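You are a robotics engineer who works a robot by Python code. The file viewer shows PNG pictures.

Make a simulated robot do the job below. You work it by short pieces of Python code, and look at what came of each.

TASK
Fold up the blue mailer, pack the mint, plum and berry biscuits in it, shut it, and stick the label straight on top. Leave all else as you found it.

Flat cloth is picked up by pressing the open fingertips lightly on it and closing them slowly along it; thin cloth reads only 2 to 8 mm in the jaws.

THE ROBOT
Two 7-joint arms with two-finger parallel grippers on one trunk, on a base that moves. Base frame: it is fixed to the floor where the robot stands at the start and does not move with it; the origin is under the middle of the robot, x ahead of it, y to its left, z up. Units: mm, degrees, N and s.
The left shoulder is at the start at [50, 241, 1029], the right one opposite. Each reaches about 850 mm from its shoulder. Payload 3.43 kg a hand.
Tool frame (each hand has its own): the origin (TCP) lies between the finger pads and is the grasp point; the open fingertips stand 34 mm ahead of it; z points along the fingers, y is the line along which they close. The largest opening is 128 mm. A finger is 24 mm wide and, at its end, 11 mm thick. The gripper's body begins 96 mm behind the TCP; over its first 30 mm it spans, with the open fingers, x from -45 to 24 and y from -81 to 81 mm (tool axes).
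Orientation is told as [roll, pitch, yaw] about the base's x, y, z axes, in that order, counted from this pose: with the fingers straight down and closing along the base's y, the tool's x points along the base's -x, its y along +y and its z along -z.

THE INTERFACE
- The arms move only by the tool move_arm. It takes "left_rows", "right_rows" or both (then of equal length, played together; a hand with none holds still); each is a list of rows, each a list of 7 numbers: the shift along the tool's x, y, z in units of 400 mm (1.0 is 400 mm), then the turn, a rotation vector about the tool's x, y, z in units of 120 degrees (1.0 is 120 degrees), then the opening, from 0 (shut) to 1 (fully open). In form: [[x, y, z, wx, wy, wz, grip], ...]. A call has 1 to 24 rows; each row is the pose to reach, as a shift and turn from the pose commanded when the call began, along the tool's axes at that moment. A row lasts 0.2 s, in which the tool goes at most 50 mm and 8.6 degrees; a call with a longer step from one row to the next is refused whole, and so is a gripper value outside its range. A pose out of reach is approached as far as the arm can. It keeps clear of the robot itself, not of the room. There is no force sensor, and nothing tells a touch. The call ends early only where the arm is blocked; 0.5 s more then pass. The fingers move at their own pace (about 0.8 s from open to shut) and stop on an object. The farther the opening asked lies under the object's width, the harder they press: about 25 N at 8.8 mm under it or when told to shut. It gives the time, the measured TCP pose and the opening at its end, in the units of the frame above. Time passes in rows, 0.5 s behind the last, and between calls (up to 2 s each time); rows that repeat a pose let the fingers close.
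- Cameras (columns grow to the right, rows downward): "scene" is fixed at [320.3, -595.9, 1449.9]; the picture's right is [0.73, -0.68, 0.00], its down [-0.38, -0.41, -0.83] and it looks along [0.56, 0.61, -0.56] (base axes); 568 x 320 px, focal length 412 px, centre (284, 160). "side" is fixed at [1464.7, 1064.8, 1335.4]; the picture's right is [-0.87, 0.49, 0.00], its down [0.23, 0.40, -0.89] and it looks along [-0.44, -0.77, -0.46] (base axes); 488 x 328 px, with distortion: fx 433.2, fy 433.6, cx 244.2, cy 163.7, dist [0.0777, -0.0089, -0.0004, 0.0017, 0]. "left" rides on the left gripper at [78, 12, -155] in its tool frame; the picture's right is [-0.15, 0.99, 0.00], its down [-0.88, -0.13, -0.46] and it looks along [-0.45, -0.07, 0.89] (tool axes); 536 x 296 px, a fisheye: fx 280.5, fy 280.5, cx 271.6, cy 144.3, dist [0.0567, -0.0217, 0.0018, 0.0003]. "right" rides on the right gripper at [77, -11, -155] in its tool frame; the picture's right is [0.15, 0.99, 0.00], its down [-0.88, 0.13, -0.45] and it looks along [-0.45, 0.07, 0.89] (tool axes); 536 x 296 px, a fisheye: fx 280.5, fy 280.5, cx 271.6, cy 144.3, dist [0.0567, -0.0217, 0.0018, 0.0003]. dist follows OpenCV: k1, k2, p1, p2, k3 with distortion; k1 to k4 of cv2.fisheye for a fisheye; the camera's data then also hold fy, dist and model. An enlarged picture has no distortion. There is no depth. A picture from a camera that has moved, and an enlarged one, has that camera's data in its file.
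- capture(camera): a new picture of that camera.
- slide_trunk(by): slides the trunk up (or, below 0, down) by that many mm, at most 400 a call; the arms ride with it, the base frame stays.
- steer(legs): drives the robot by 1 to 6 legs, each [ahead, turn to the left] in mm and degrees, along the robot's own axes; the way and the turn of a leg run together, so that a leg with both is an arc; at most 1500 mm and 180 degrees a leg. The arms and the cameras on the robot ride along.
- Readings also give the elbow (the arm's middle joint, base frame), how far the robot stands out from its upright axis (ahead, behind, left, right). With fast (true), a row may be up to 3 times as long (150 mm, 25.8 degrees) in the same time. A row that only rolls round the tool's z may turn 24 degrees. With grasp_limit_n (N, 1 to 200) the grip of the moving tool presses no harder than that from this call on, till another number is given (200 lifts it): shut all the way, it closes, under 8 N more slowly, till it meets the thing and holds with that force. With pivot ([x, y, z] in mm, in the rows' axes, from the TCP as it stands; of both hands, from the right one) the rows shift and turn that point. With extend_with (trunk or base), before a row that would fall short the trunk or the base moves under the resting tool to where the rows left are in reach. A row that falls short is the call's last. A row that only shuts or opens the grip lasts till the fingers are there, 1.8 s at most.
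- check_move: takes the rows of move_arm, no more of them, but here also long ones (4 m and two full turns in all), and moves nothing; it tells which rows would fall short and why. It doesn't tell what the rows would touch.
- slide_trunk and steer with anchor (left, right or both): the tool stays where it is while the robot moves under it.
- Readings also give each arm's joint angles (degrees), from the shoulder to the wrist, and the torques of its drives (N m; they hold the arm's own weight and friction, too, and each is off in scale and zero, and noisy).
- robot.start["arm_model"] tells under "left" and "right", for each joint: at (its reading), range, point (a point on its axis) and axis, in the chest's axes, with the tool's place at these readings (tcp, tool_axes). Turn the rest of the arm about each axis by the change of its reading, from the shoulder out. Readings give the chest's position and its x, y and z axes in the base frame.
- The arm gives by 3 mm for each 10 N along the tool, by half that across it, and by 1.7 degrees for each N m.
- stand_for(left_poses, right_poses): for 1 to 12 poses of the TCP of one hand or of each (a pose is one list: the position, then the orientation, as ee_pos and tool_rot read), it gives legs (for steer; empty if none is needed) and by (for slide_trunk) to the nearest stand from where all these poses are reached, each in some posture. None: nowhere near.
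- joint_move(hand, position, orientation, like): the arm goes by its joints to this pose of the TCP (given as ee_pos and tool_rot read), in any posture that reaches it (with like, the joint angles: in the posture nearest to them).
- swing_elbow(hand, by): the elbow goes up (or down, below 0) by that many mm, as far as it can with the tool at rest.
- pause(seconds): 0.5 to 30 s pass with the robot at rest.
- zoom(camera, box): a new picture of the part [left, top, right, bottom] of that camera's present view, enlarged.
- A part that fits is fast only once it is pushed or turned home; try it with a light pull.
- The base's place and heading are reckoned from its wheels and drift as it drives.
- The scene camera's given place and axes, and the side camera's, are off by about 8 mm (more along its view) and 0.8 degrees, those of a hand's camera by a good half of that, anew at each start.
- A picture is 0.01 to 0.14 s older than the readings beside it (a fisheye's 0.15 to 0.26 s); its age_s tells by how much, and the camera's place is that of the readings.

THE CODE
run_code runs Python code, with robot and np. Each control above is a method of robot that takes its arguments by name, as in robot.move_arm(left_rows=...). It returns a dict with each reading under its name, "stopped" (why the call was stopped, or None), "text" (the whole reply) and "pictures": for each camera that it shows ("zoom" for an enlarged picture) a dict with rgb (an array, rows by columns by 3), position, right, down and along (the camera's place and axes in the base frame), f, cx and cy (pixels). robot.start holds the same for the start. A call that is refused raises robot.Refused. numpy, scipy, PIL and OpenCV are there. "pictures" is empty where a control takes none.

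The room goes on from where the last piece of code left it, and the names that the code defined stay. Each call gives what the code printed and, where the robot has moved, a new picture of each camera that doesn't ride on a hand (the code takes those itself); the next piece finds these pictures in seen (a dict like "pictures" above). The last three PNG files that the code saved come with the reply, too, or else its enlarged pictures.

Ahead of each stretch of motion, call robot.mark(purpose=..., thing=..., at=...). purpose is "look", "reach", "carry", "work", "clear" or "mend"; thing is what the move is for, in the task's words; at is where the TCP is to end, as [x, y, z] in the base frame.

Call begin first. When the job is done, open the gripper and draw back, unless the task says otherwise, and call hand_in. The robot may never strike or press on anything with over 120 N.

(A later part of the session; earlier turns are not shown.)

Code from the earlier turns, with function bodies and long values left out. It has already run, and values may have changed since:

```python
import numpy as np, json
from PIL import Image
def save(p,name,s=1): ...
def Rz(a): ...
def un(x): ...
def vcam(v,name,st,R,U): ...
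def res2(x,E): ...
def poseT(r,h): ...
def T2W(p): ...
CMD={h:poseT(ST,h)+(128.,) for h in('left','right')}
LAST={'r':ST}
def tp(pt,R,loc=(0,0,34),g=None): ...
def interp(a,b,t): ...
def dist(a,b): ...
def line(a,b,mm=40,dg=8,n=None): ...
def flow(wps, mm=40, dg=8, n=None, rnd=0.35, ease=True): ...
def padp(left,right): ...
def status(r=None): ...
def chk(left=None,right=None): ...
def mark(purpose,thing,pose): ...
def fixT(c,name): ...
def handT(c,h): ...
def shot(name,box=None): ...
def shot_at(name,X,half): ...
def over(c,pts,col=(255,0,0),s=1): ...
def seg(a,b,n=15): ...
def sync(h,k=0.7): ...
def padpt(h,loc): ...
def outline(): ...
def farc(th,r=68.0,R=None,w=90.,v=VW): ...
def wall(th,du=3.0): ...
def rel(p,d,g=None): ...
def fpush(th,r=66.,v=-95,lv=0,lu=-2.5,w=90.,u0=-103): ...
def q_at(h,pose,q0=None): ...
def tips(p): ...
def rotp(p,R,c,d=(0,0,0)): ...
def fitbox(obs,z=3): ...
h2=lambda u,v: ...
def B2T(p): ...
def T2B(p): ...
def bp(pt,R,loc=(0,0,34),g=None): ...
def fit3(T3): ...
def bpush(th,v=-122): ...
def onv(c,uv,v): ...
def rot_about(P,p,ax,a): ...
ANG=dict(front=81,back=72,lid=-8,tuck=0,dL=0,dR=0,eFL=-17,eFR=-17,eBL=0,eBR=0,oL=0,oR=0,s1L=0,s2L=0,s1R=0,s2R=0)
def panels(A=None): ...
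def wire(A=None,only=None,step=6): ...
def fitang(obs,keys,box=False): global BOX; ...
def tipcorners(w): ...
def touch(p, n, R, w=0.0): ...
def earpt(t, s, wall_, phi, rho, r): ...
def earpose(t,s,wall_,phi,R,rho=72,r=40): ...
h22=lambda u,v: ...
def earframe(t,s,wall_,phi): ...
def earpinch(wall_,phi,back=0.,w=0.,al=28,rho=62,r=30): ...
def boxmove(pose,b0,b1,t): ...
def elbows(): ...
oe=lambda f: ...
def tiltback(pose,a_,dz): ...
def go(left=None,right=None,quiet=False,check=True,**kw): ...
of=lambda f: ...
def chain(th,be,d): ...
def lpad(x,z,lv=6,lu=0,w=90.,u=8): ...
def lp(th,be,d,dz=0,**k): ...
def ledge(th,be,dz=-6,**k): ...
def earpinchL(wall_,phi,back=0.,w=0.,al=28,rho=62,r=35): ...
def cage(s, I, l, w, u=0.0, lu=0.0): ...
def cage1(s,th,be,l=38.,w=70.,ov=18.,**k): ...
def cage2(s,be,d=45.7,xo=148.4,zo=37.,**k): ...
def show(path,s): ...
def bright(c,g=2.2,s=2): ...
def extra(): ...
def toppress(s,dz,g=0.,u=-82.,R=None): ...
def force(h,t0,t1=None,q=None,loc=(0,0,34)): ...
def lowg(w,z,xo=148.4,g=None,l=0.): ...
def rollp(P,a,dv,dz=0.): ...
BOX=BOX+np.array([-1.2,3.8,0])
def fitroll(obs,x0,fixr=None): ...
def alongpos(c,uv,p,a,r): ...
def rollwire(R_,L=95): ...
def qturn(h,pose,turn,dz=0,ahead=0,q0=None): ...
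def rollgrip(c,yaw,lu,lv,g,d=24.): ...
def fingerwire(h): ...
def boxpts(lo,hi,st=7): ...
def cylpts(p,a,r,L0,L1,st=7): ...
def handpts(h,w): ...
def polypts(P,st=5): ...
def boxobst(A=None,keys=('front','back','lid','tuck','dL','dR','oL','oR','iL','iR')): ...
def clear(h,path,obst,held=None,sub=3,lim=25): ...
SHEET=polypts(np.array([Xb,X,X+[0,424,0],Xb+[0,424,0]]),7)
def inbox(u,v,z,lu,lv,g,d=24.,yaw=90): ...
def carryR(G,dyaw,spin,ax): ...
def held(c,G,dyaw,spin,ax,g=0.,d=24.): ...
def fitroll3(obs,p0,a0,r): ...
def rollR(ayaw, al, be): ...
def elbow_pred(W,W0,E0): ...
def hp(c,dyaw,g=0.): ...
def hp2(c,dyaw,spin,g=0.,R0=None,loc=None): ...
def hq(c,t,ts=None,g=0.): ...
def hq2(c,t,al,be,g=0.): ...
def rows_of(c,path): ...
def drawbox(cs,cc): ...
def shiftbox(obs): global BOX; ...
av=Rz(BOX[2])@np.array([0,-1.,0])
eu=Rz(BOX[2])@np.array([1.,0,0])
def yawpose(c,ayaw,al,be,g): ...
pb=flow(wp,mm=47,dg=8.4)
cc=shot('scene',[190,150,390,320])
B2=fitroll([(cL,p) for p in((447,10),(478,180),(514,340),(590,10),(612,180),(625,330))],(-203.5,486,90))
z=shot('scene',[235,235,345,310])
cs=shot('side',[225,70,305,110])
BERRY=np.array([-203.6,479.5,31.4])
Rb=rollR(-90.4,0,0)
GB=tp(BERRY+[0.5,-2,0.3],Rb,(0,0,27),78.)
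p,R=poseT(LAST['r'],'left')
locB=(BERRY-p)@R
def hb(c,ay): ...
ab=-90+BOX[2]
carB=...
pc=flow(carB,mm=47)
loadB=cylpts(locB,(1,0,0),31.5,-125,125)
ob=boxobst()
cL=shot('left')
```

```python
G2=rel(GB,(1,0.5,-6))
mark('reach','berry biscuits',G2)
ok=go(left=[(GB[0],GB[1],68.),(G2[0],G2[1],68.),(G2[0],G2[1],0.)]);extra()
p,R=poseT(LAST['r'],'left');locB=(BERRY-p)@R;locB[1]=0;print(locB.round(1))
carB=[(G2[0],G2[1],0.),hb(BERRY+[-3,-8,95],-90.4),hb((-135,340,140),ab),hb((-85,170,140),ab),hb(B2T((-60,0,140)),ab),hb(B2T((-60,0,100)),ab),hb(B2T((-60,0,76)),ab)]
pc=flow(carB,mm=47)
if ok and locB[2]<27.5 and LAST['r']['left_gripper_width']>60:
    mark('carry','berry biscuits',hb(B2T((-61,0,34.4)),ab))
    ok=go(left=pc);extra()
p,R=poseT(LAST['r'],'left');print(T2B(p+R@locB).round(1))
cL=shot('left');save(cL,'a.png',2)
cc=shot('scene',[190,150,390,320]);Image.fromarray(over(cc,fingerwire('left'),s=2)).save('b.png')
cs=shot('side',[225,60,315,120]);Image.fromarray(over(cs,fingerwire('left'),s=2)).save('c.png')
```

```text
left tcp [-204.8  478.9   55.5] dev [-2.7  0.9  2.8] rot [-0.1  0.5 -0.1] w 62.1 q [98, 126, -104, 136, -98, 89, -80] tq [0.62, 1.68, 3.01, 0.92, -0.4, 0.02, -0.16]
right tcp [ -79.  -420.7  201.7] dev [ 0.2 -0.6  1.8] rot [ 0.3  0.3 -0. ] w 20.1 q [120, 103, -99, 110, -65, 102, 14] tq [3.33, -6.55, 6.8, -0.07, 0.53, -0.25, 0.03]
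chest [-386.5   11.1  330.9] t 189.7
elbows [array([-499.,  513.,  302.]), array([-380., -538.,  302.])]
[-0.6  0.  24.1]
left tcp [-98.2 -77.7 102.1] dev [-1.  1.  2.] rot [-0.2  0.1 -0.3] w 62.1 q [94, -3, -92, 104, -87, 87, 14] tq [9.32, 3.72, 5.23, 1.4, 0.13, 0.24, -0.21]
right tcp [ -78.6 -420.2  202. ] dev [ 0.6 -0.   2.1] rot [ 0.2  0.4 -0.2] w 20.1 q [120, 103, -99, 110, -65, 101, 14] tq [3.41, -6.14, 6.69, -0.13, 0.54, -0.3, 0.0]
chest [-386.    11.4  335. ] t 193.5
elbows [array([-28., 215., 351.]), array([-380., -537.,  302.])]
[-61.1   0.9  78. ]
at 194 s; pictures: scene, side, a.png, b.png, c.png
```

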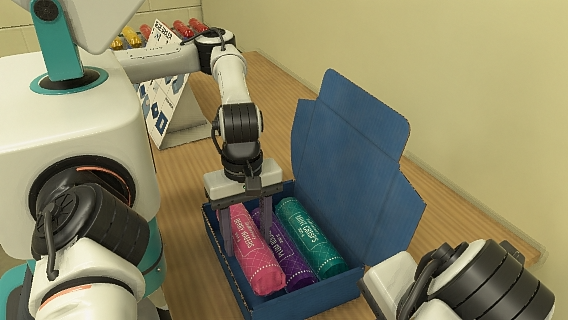

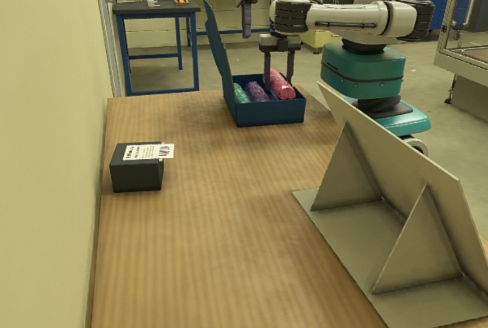

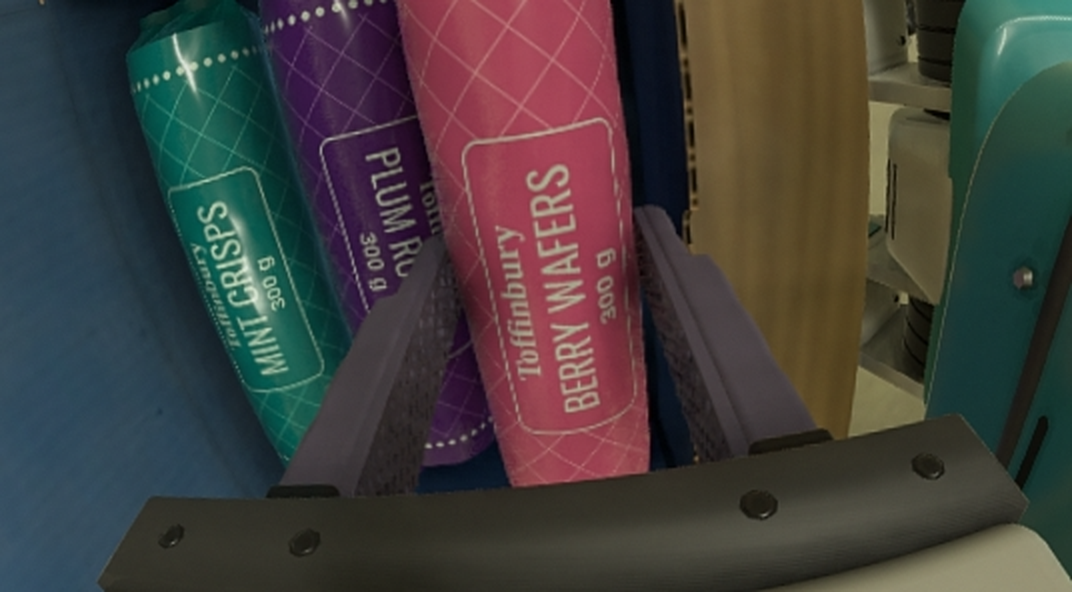

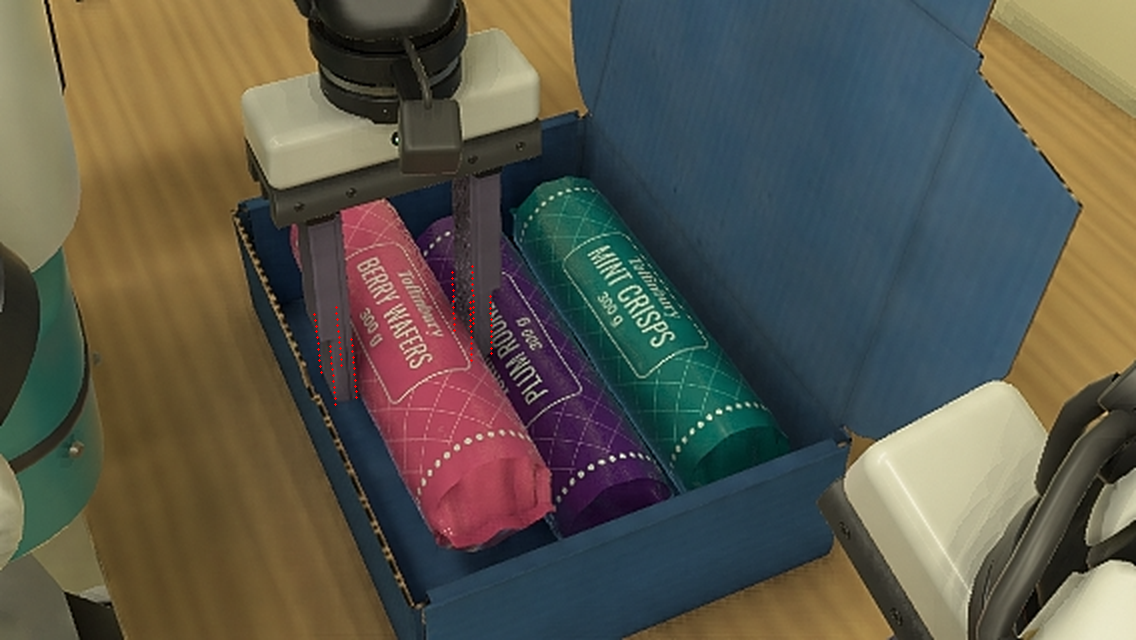

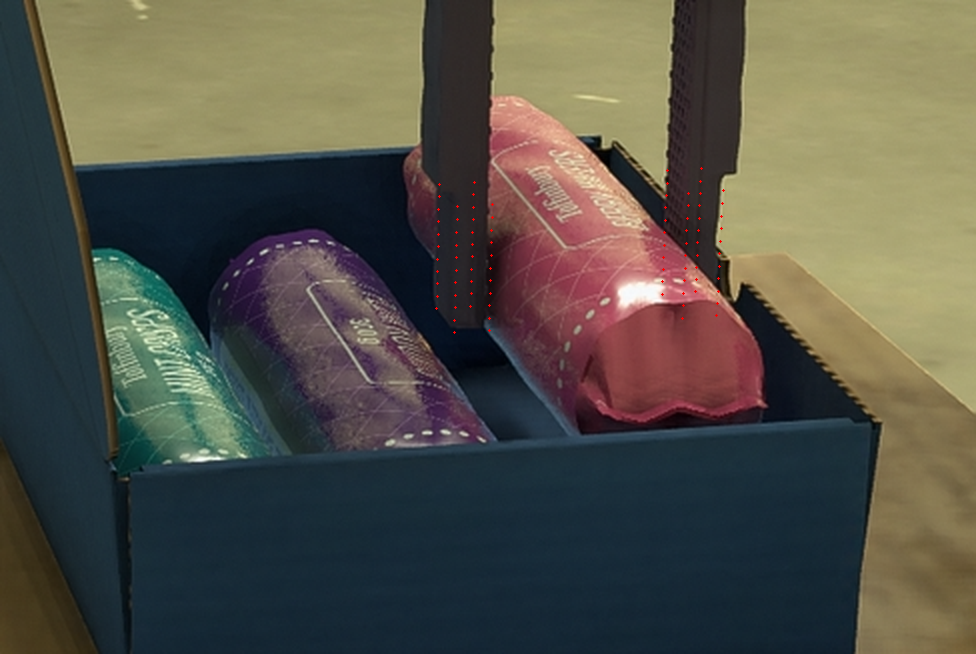

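```python
pl=[hb(B2T((u,-1,z)),ab) for u,z in((-62,60),(-59,56),(-59,50),(-60.5,42),(-61.5,35),(-61.5,32.5))]
ok=go(left=pl);extra()
p,R=poseT(LAST['r'],'left');print(T2B(p+R@locB).round(1))
cL=shot('left');save(cL,'a.png',2)
cc=shot('scene',[190,150,390,320]);save(cc,'b.png',2)
cs=shot('side',[225,60,315,120]);save(cs,'c.png',2)
```

```text
left tcp [-101.1  -79.2   58.3] dev [-2.4  0.4  1.7] rot [-0.1  0.  -0.4] w 62.1 q [90, -4, -97, 104, -92, 83, 15] tq [8.92, 3.34, 4.93, 2.06, -0.05, -0.03, -0.08]
right tcp [ -78.7 -420.2  202. ] dev [ 0.5 -0.1  2.1] rot [0.3 0.3 0.1] w 20.1 q [120, 103, -99, 110, -65, 101, 14] tq [3.44, -7.1, 6.57, -0.07, 0.53, -0.28, 0.03]
chest [-386.1   11.4  335. ] t 194.9
elbows [array([-23., 210., 329.]), array([-380., -537.,  302.])]
[-63.9  -0.8  34.2]
at 195 s; pictures: scene, side, a.png, b.png, c.png
```

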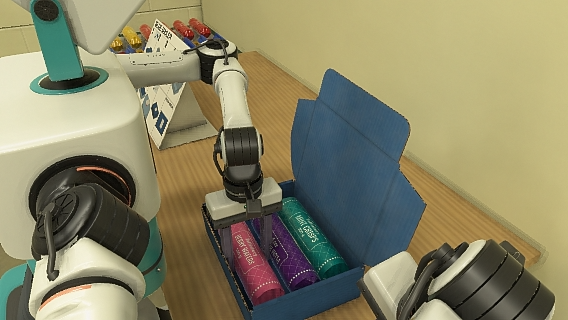

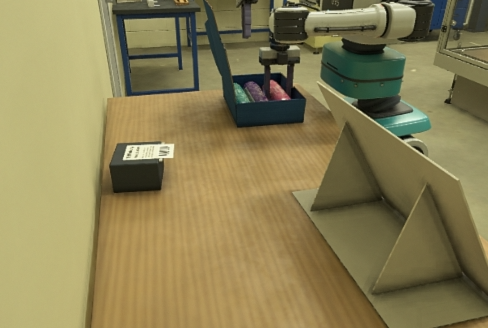

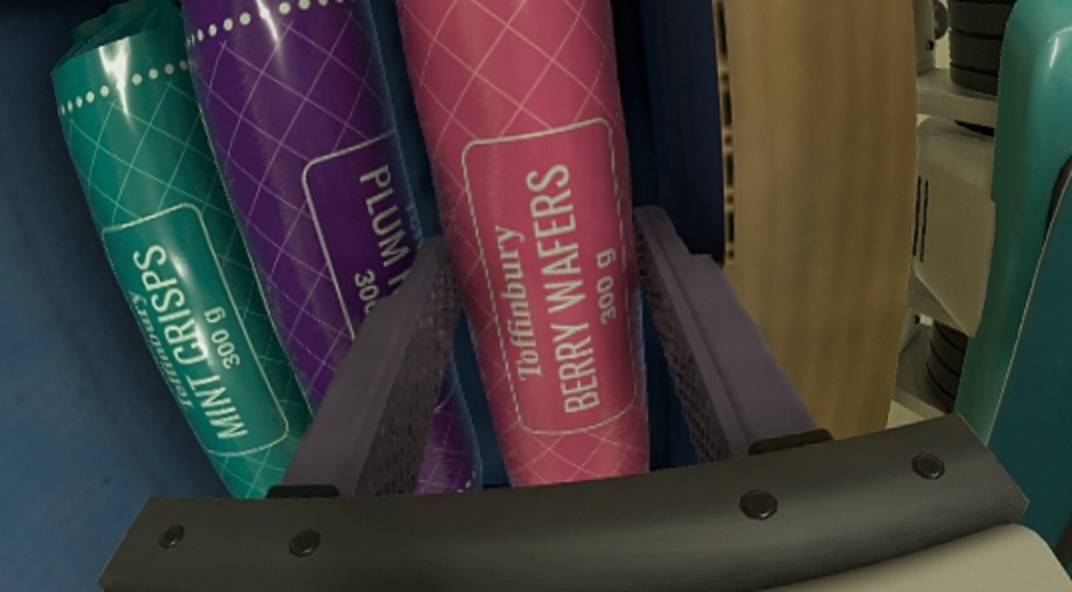

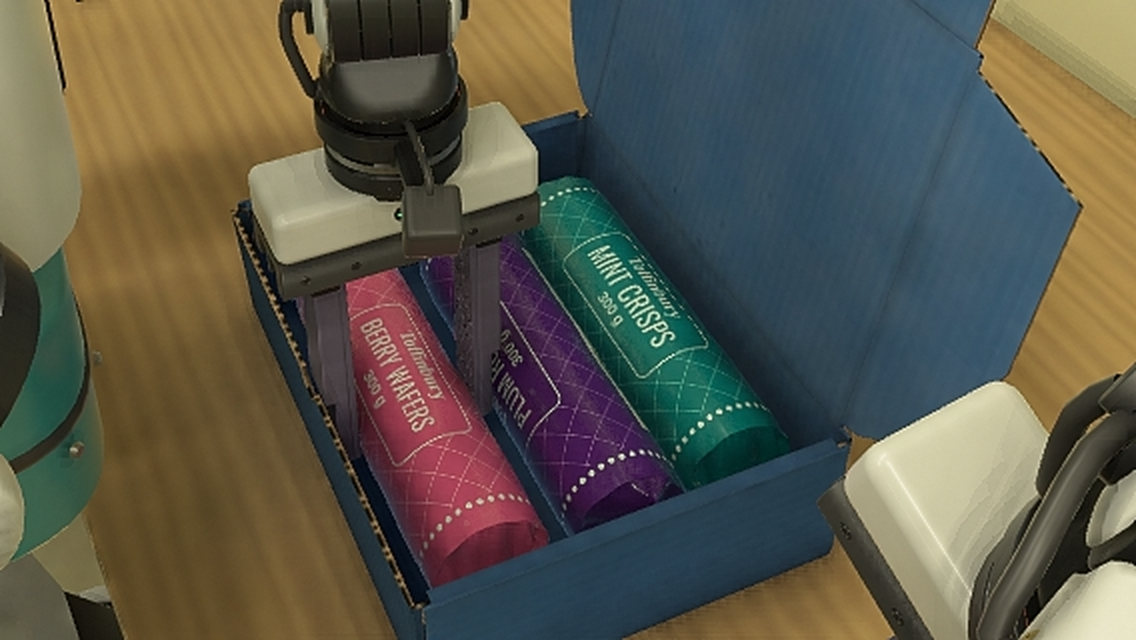

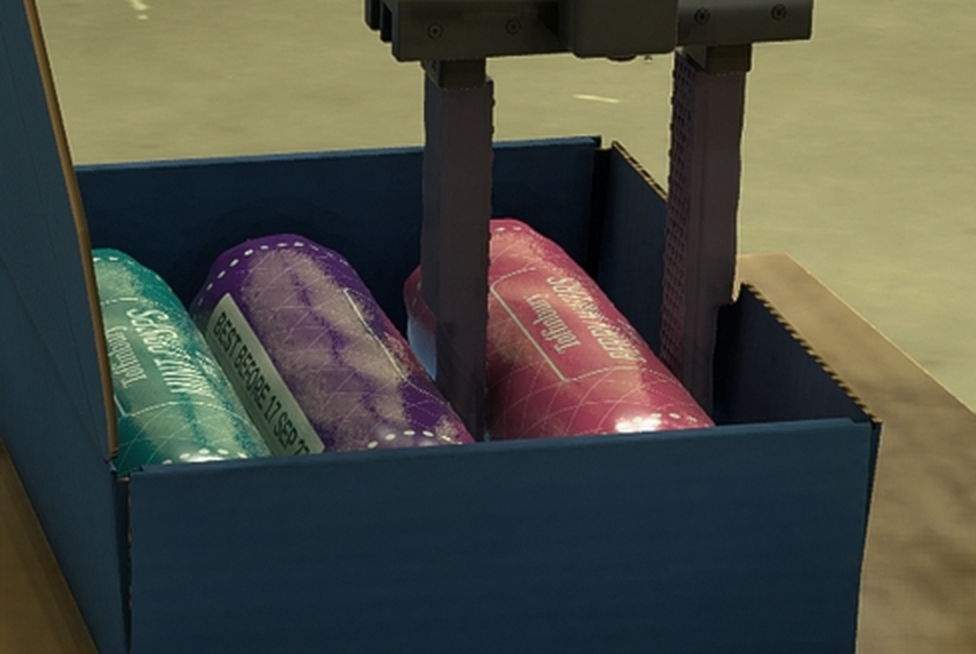

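```python
cc=shot('scene',[240,55,460,285]);cs=shot('side',[175,0,295,110])
W_=wire(only=['back','lid','tuck','d'],step=8)
Image.fromarray(over(cc,W_,s=3)).save('a.png');Image.fromarray(over(cs,W_,s=2)).save('b.png')
c7=shot('scene',[340,110,440,230]);Image.fromarray(over(c7,W_,s=2)).save('c.png')
```

```text
at 195 s; pictures: a.png, b.png, c.png
```

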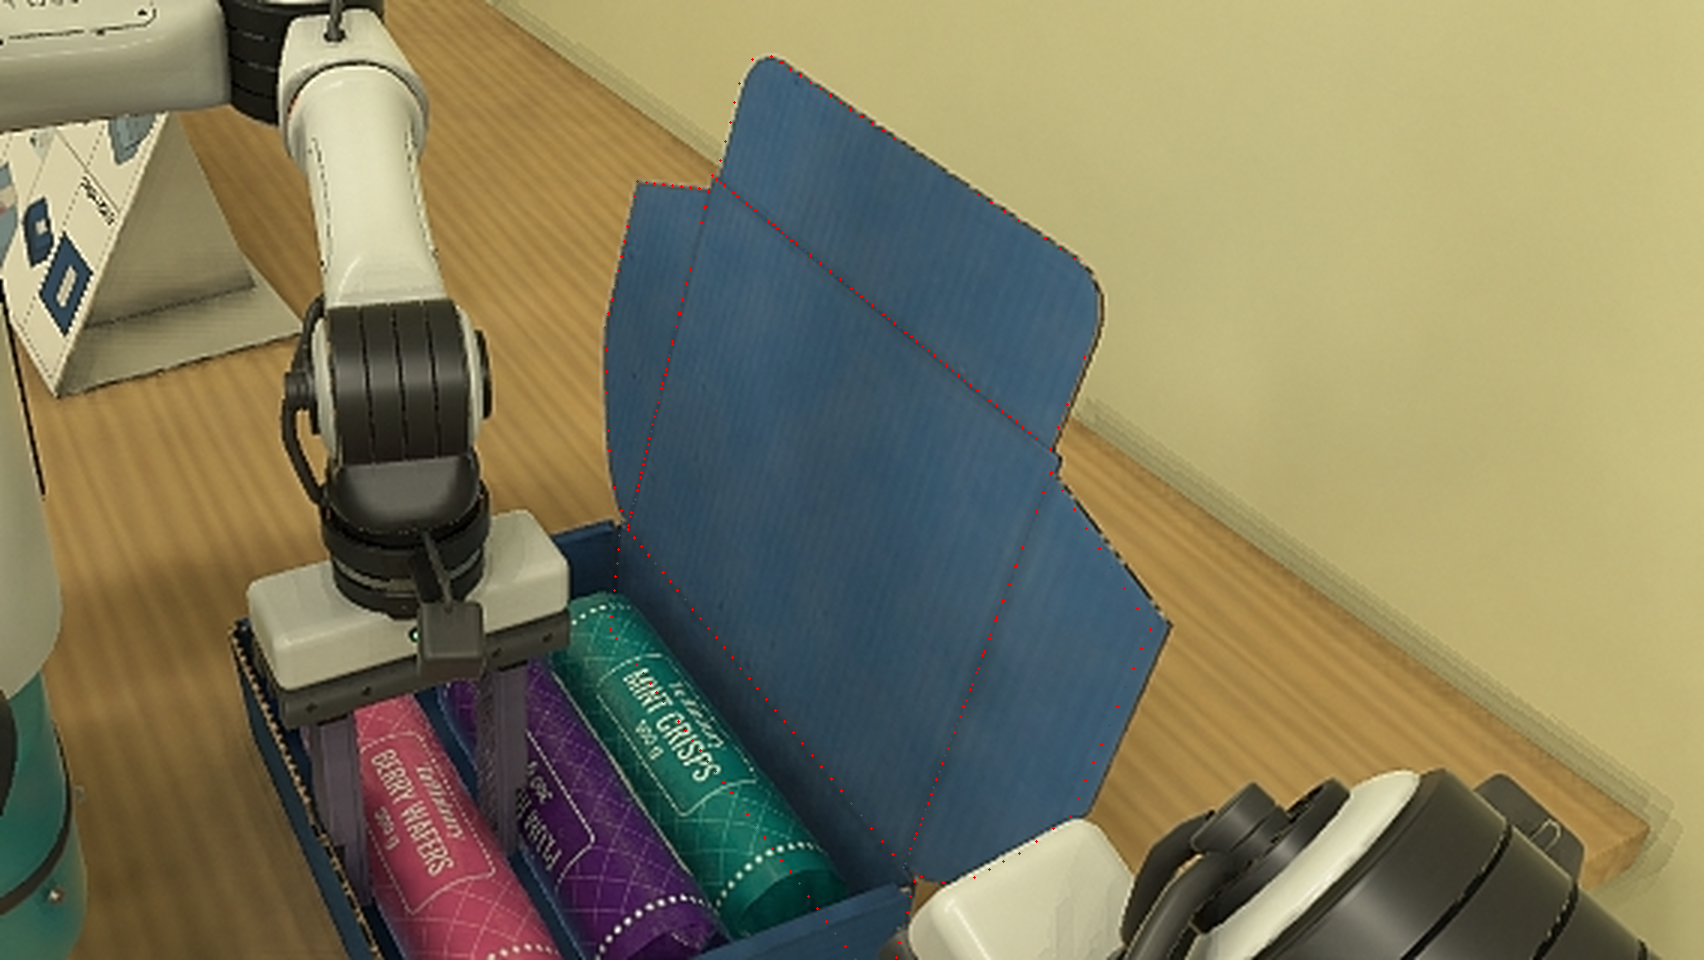

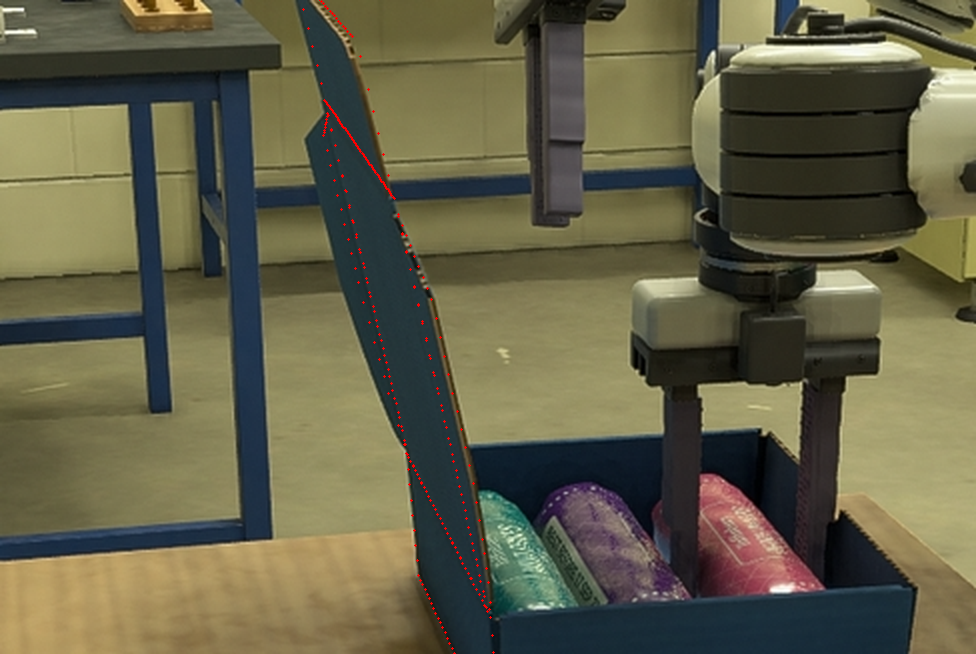

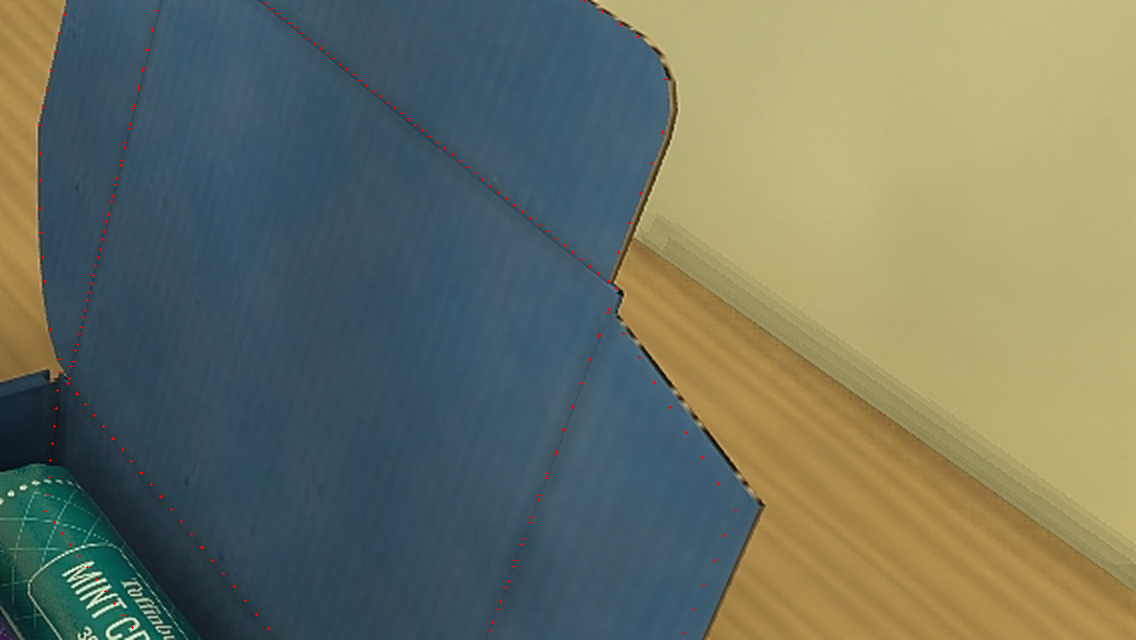

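```python
ANG.update(dR=-8,dL=0,tuck=0)
def lidf(ph):
    b=np.radians(ANG['back']);H=np.array([105.9+76.8*np.cos(b),0,1.5+76.8*np.sin(b)]);p=np.radians(ph)
    return H,np.array([-np.cos(p),0,np.sin(p)]),np.array([-np.sin(p),0,-np.cos(p)])
ev=np.array([0,1.,0])
def tuckpinch(ph,ft,g,st=42.,depth=30.):
    H,a,n=lidf(ph);f=np.radians(ft);t=a*np.cos(f)+n*np.sin(f)
    R=np.column_stack([-t,np.cross(ev,-t),ev])
    return bp(H+a*209.8+t*st+ev*(-131+depth),R,(0,0,34),g)
def flappt(s,ph,f,A=160.,ss=54.,gap=0.):
    H,a,n=lidf(ph);f=np.radians(f);d=s*ev*np.cos(f)+n*np.sin(f);N=s*ev*np.sin(f)-n*np.cos(f)
    return H+a*A+s*ev*135.1+d*ss+N*(1.5+gap),N
def vertex(R,N):
    V=np.array([[x,y,33.3] for x in(-11.3,11.3) for y in(-10.3,10.3)]);return V[np.argmin(V@R.T@N)]
def flappose(s,ph,f,R,loc,**k): return bp(flappt(s,ph,f,**k)[0],R,tuple(loc),0.)
PH=180-ANG['back']-ANG['lid'];print(PH)
H_,a_,n_=lidf(PH)
def inplane(s,el,camx):
    # hand in the lid's plane, pointing inward and down by el
    z=-s*ev*np.cos(np.radians(el))-a_*np.sin(np.radians(el))
    if camx=='back': x=-n_
    else: x=np.cross(n_,z);x*=np.sign(x@a_)
    return np.column_stack([x,np.cross(z,x),z])
RL=inplane(1,45,'up');VL=vertex(RL,flappt(1,PH,45)[1])
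RR=inplane(-1,25,'back');VR=vertex(RR,flappt(-1,PH,45)[1]);print(VL,VR,RL.round(2),RR.round(2))
FL0=flappose(1,PH,0,RL,VL,gap=10)
P0=CMD['left'];Po=(P0[0]+eu*2,P0[1],65.5);Pu=rel(Po,(0,0,82))
wl=[Po,Pu,bp((-10,150,190),interp((Pu[0],Rz(-BOX[2])@Pu[1],0),(Pu[0],RL,0),0.5)[1],g=30.),bp((115,262,235),RL,g=0.),bp((190,250,240),RL,g=0.),FL0]
pl=[Po]+flow(wl,mm=46)
TP0=tuckpinch(PH,0,36.,depth=-22)
prr=flow([CMD['right'],(np.array([50,-350,290.]),interp(CMD['right'],TP0,0.6)[1],30.),TP0],mm=40)
ob=boxobst()
clear('left',pl[4:],ob);clear('right',prr+[tuckpinch(PH,0,36.)],ob)
fold=[tuckpinch(PH,f,0.) for f in np.linspace(0,135,7)[1:]]
sweepL=[flappose(1,PH,f,RL,VL) for f in(0,18,36,52,68,82)]
ob2={k:v for k,v in ob.items() if k not in('tuck','dL')}
clear('right',fold,ob2,sub=1)
chk(left=pl+sweepL,right=prr+fold);print(len(pl),len(prr))
q=LAST['r']['right_joint angles']
for p in prr[::4]+[TP0]+fold[::2]: q,e,m=q_at('right',p,q);print(q,e,m)
print(q_at('left',FL0))
```

```text
101.5
[11.3 10.3 33.3] [-11.3 -10.3  33.3] [[ 0.14 -0.98 -0.14]
 [-0.71  0.   -0.71]
 [ 0.69  0.2  -0.69]] [[ 0.98 -0.18 -0.08]
 [-0.   -0.42  0.91]
 [-0.2  -0.89 -0.41]]
clearance {('fingers', 'dL'): (10.8, 10.0)}
clearance {('fingers', 'tuck'): (18.0, 17.0)}
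clearance {('fingers', 'lid'): (10.3, 5.0), ('fingers', 'dR'): (9.4, 5.0)}
23 rows: every row is in reach
15 17
[ 79. 101. -65. 108. -58.  95.  13.] 0.0 20
[ 92.  82. -77.  85. -48. 108.  38.] 0.0 7
[ 98.  69. -90.  65. -30. 110.  59.] 0.0 5
[ 88.  65. -82.  61. -15. 102.  84.] 0.0 13
[ 79.  67. -76.  71.  -5.  84. 104.] 0.0 31
[ 78.  67. -74.  71.  -6.  84. 104.] 0.0 31
[ 72.  68. -68.  83.  -9.  73.  84.] 0.0 42
[ 61.  72. -58.  90. -10.  71.  38.] 0.0 44
[ 51.  71. -52.  91. -12.  71. -10.] 0.0 44
(array([ 94.,  38., -82.,  68., -47.,  86., -55.]), np.float64(0.0), 29)
at 195 s; pictures: scene, side
```

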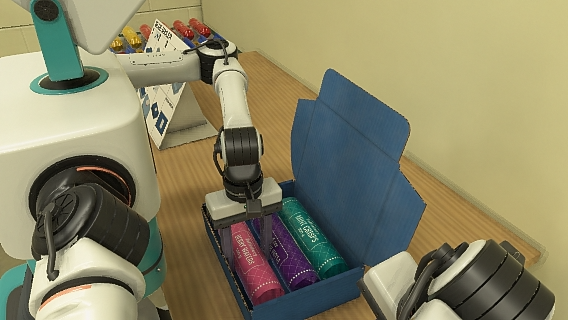

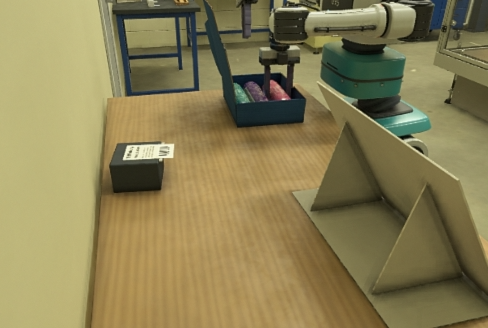

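```python
prr=flow([CMD['right'],(np.array([25,-345,245.]),interp(CMD['right'],TP0,0.7)[1],30.),TP0],mm=40)
clear('right',prr,ob)
mark('clear','berry biscuits',Pu)
ok=go(left=[Po,Po]);extra()
if ok:
    mark('reach','lid flaps and tuck of the mailer',FL0)
    ok=go(left=flow(wl,mm=42,n=len(prr)),right=prr);extra()
cR=shot('right');save(cR,'a.png',2)
cL=shot('left');save(cL,'b.png',2)
cc=shot('scene',[190,150,390,320]);save(cc,'c.png',2)
```

```text
clearance {('fingers', 'dR'): (16.2, 13.3)}
left tcp [-100.1  -78.9   60.3] dev [-3.3  0.8  3.7] rot [ 0.   0.4 -0.3] w 65.2 q [90, -4, -97, 104, -92, 83, 14] tq [9.36, 3.64, 4.57, -0.17, -0.83, 0.35, -0.07]
right tcp [ -78.6 -421.   201.3] dev [ 0.6 -0.9  1.4] rot [0.3 0.2 0.1] w 20.1 q [120, 103, -99, 110, -65, 101, 14] tq [3.35, -6.89, 6.73, -0.07, 0.51, -0.25, 0.03]
chest [-386.5   11.4  335. ] t 195.7
elbows [array([-25., 210., 327.]), array([-380., -537.,  302.])]
left tcp [141.6 129.5 245.7] dev [-1.   0.2 -0.1] rot [-0.2  0.4  0. ] w 0.0 q [84, 36, -64, 68, -59, 93, -50] tq [11.82, 2.6, 4.26, 2.4, 0.8, -0.04, -0.15]
right tcp [ 114.2 -280.6  325.6] dev [ 0.8 -3.3  0.8] rot [ 0.1  0.2 -0.1] w 35.3 q [103, 66, -112, 70, 9, 85, 94] tq [10.5, -3.54, 7.19, -0.99, 1.31, 0.14, 0.03]
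chest [-385.7   11.9  335.1] t 200.2
elbows [array([-74., 419., 319.]), array([-198., -506.,  362.])]
at 200 s; pictures: scene, side, a.png, b.png, c.png
```

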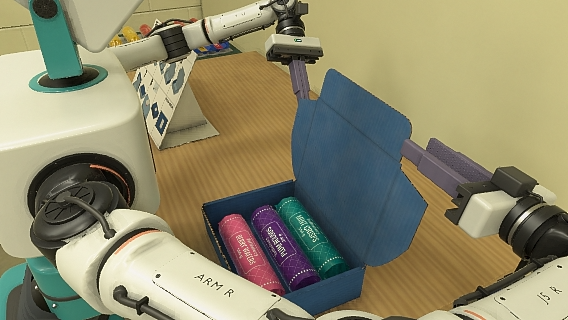

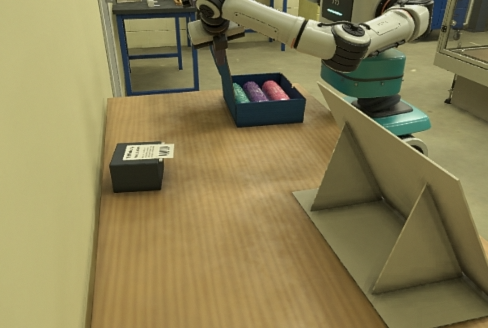

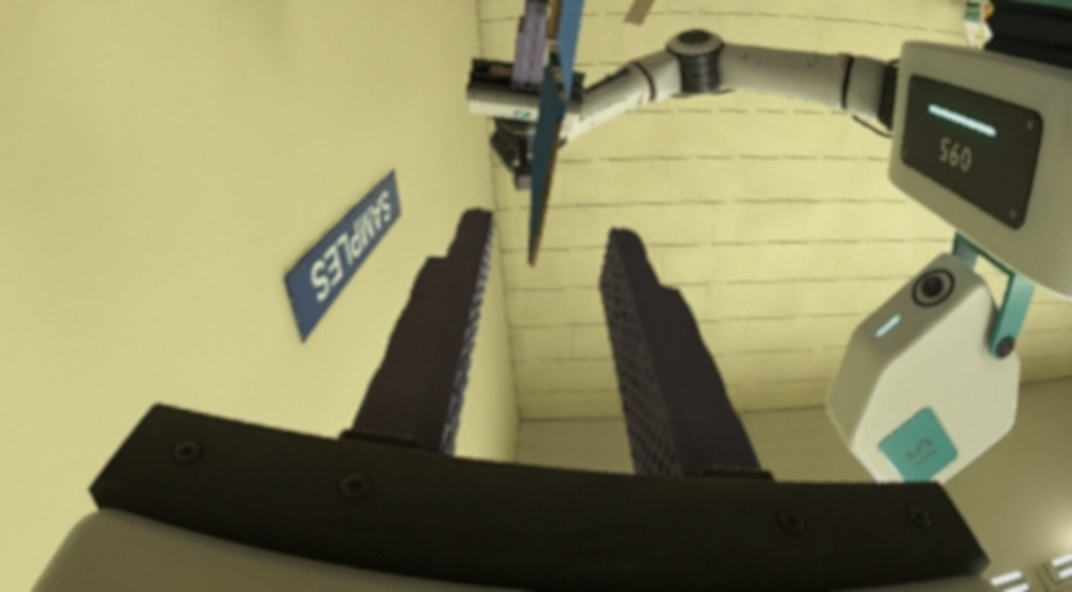

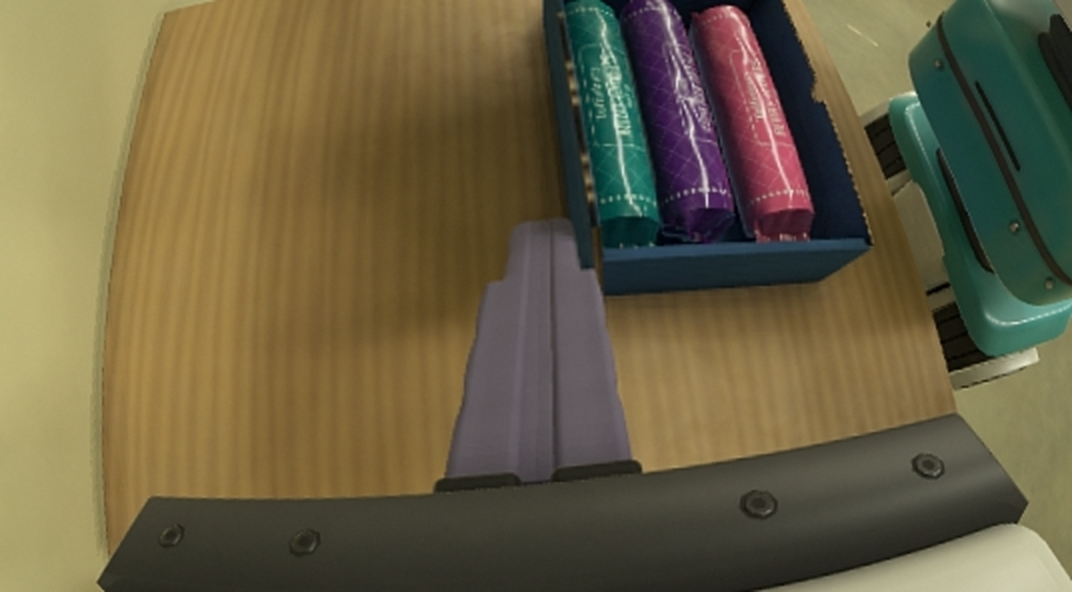

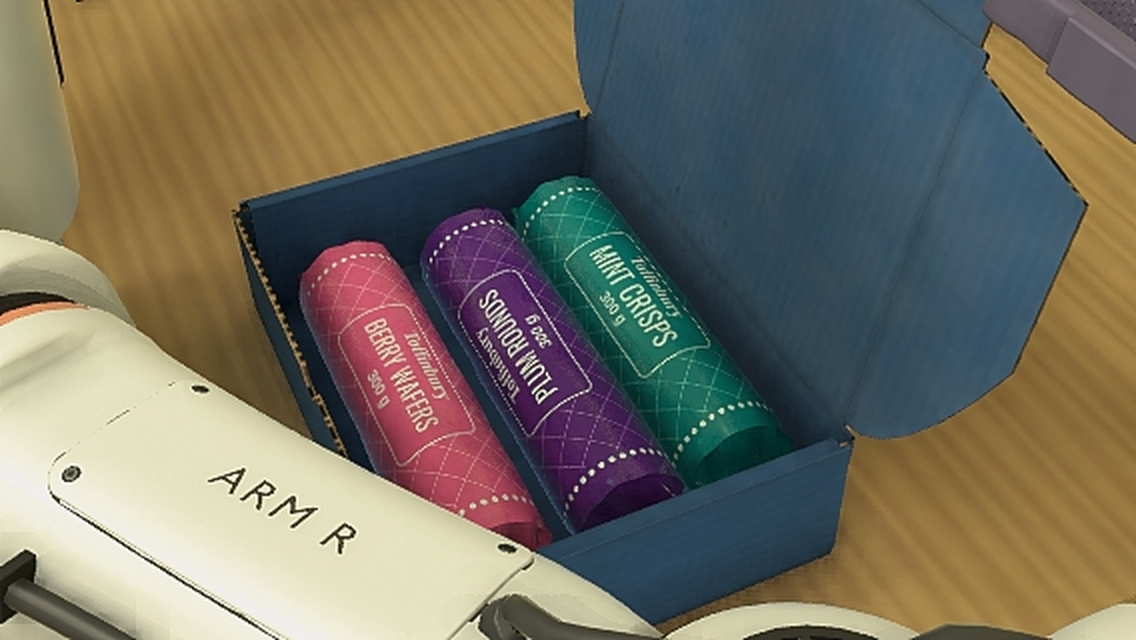

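```python
BOX=BOX+np.array([1.,0,0]);ANG['lid']=-8.;PH=102.
adv=[tuckpinch(PH,0,36.,depth=8),tuckpinch(PH,0,30.,depth=33),tuckpinch(PH,0,0.,depth=33)]
mark('reach','tuck of the lid',adv[-1])
ok=go(right=adv);extra()
fold=[tuckpinch(PH,f,0.,depth=33) for f in np.r_[6,np.linspace(0,135,17)[2:]]]
sweepL=[flappose(1,PH,f,RL,VL) for f in np.linspace(0,82,12)]
if ok and LAST['r']['right_gripper_width']<5:
    mark('work','tuck and left flap of the lid',fold[-1])
    ok=go(right=fold,left=[CMD['left']]*3+sweepL);extra()
cR=shot('right');save(cR,'a.png',2)
cL=shot('left');save(cL,'b.png',2)
cc=shot('scene',[220,60,460,300]);save(cc,'c.png',2)
```

```text
left tcp [141.6 129.5 245.8] dev [-1.   0.2  0. ] rot [-0.2  0.4  0. ] w 0.0 q [84, 36, -64, 68, -59, 93, -50] tq [11.72, 3.47, 4.53, 2.52, 0.85, -0.02, -0.12]
right tcp [ 120.9 -223.7  326.1] dev [ 1.2 -1.2  1.7] rot [ 0.4  0.3 -0.1] w 2.1 q [102, 64, -110, 78, 10, 75, 94] tq [11.63, -2.01, 7.44, -0.27, 1.13, 0.12, 0.03]
chest [-385.7   11.9  335.1] t 201.7
elbows [array([-70., 417., 317.]), array([-187., -502.,  360.])]
Traceback (most recent call last):
  File "code146", line 9, in <module>
    ok=go(right=fold,left=[CMD['left']]*3+sweepL);extra()
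  File "code65", line 10, in go
    r=robot.move_arm(**{h+'_rows':rows_of(CMD[h],P_[h][i:i+sz]) for h in P_},**kw);LAST['r']=r
Refused: row 2 steps farther than a row can; nothing moved
at 202 s; pictures: scene, side
```

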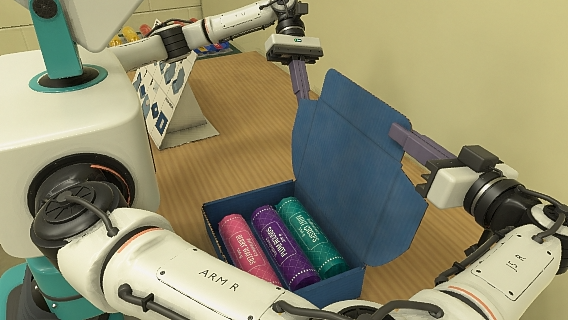

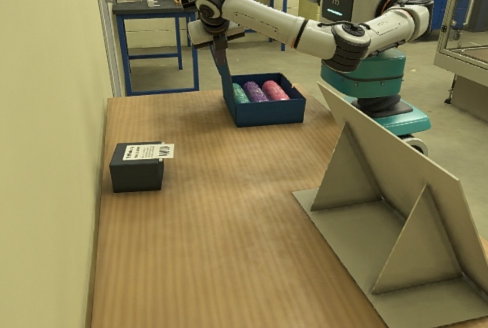

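```python
fold=[tuckpinch(PH,f,0.,depth=33) for f in np.linspace(0,135,17)[1:]]
mark('work','tuck and left flap of the lid',fold[-1])
ok=go(right=fold,left=[CMD['left']]*3+sweepL);extra()
cR=shot('right');save(cR,'a.png',2)
cL=shot('left');save(cL,'b.png',2)
cc=shot('scene',[220,60,460,300]);save(cc,'c.png',2)
```

```text
left tcp [ 76.2  90.3 260. ] dev [-2.9  2.4  1.2] rot [ 0.   0.4 -0.1] w 0.0 q [83, 40, -63, 88, -58, 85, -37] tq [10.87, 2.11, 4.56, 1.51, 0.9, -0.54, -0.09]
right tcp [  75.9 -222.9  260.7] dev [ 0.2 -2.8  0.3] rot [-0.1  1.   0.8] w 2.2 q [83, 72, -94, 88, 2, 72, -43] tq [11.35, -0.59, 9.96, 0.27, 2.21, -0.43, -0.33]
chest [-385.5   11.4  332.4] t 205.3
elbows [array([-89., 438., 310.]), array([-222., -521.,  318.])]
at 205 s; pictures: scene, side, a.png, b.png, c.png
```

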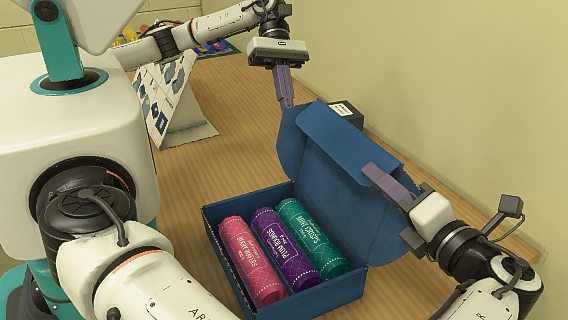

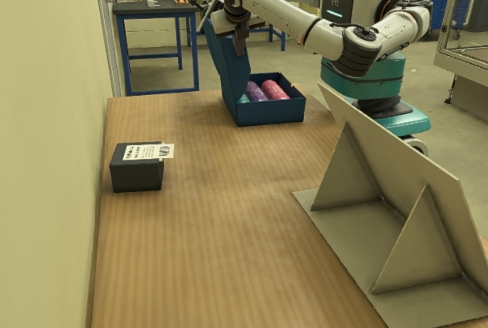

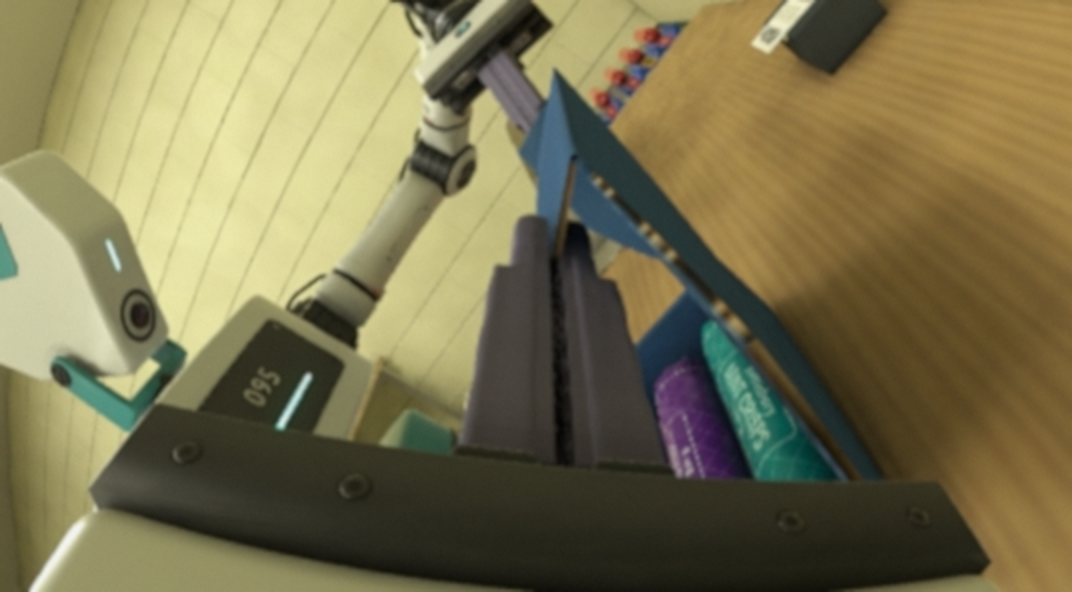

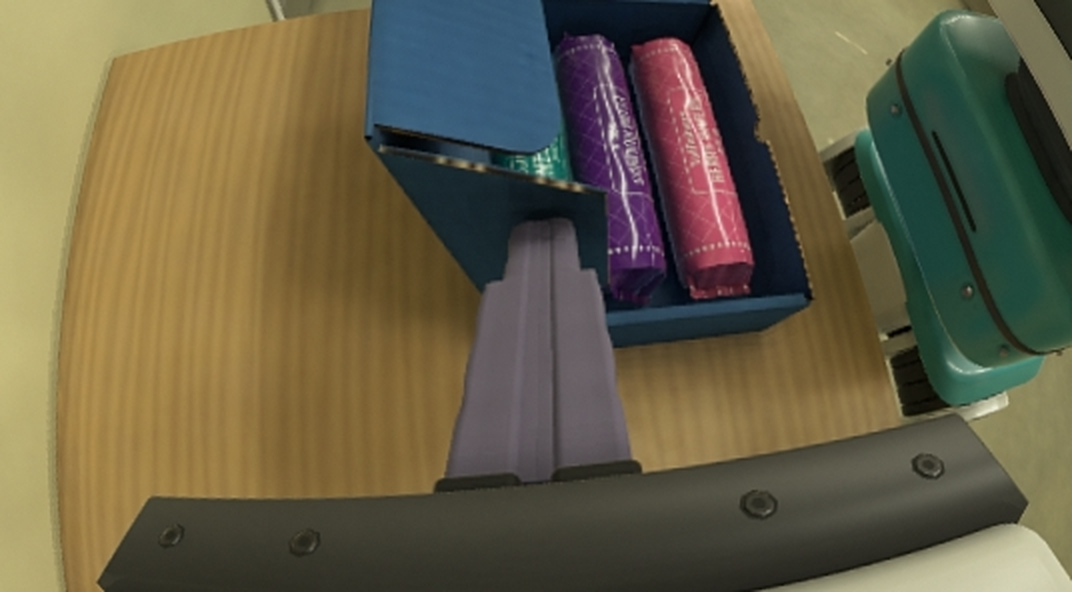

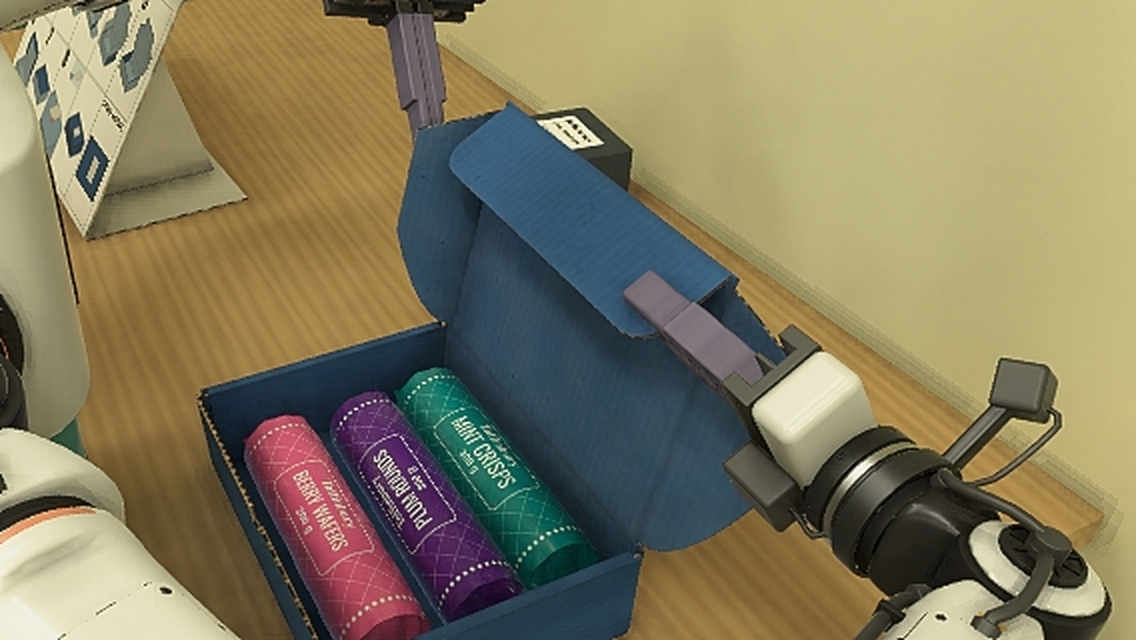

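```python
H_,a_,n_=lidf(PH)
back=[tuckpinch(PH,f,0.,depth=33) for f in np.linspace(135,70,9)[1:]]
back[-2]=(back[-2][0],back[-2][1],0.);back[-1]=(back[-1][0],back[-1][1],26.)
Tr=tuckpinch(PH,70,26.,depth=33)
FR0=flappose(-1,PH,-8,RR,VR,gap=9)
wr=[Tr,tuckpinch(PH,70,26.,depth=-40),(tuckpinch(PH,70,10.,depth=-100)[0]+[0,0,-5],interp(Tr,FR0,0.4)[1],8.),flappose(-1,PH,-8,RR,VR,gap=30,ss=98),flappose(-1,PH,-8,RR,VR,gap=22,ss=62),FR0]
prr=flow(wr,mm=34)
ob=boxobst(dict(tuck=68,dL=80))
clear('right',prr[2:],ob);chk(right=back+[Tr]+prr);print(len(prr))
mark('clear','tuck of the lid',Tr)
ok=go(right=back+[Tr]);extra()
cR=shot('right');save(cR,'a.png',2)
if ok and LAST['r']['right_gripper_width']>20:
    mark('reach','right flap of the lid',FR0)
    ok=go(right=prr);extra()
cR=shot('right');save(cR,'b.png',2)
cc=shot('scene',[220,60,460,300]);Image.fromarray(over(cc,wire(dict(tuck=68,dL=80),only=['back','lid','tuck','d','front'],step=8),s=2)).save('c.png')
```

```text
clearance {('fingers', 'dR'): (7.7, 7.0)}
19 rows: every row is in reach
10
left tcp [ 78.6  90.3 259.3] dev [-0.6  2.4  0.5] rot [-0.1  0.5 -0.1] w 0.0 q [83, 41, -63, 88, -58, 85, -37] tq [10.12, 2.18, 4.73, 1.43, 0.8, -0.37, -0.15]
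right tcp [  76.2 -222.3  308.8] dev [ 0.8 -2.3  3.3] rot [0.3 0.2 0.2] w 25.9 q [93, 73, -99, 90, 3, 71, 26] tq [10.12, -0.71, 7.97, 0.36, 1.13, -0.04, 0.04]
chest [-386.    11.6  335.5] t 207.5
elbows [array([-87., 441., 312.]), array([-228., -519.,  339.])]
left tcp [ 78.6  90.1 259.3] dev [-0.5  2.2  0.5] rot [-0.1  0.5 -0.2] w 0.0 q [83, 41, -63, 88, -58, 85, -37] tq [10.61, 2.58, 4.59, 2.55, 0.92, -0.35, -0.1]
right tcp [ 126.6 -312.6  234.6] dev [ 1.7 -0.   1.4] rot [-0.1  0.4 -0.1] w 0.4 q [95, 60, -100, 56, -20, 94, 8] tq [12.61, -1.23, 6.86, -0.25, 1.23, -0.04, 0.05]
chest [-386.2   11.5  335.2] t 209.8
elbows [array([-87., 441., 312.]), array([-163., -489.,  347.])]
at 210 s; pictures: scene, side, a.png, b.png, c.png
```

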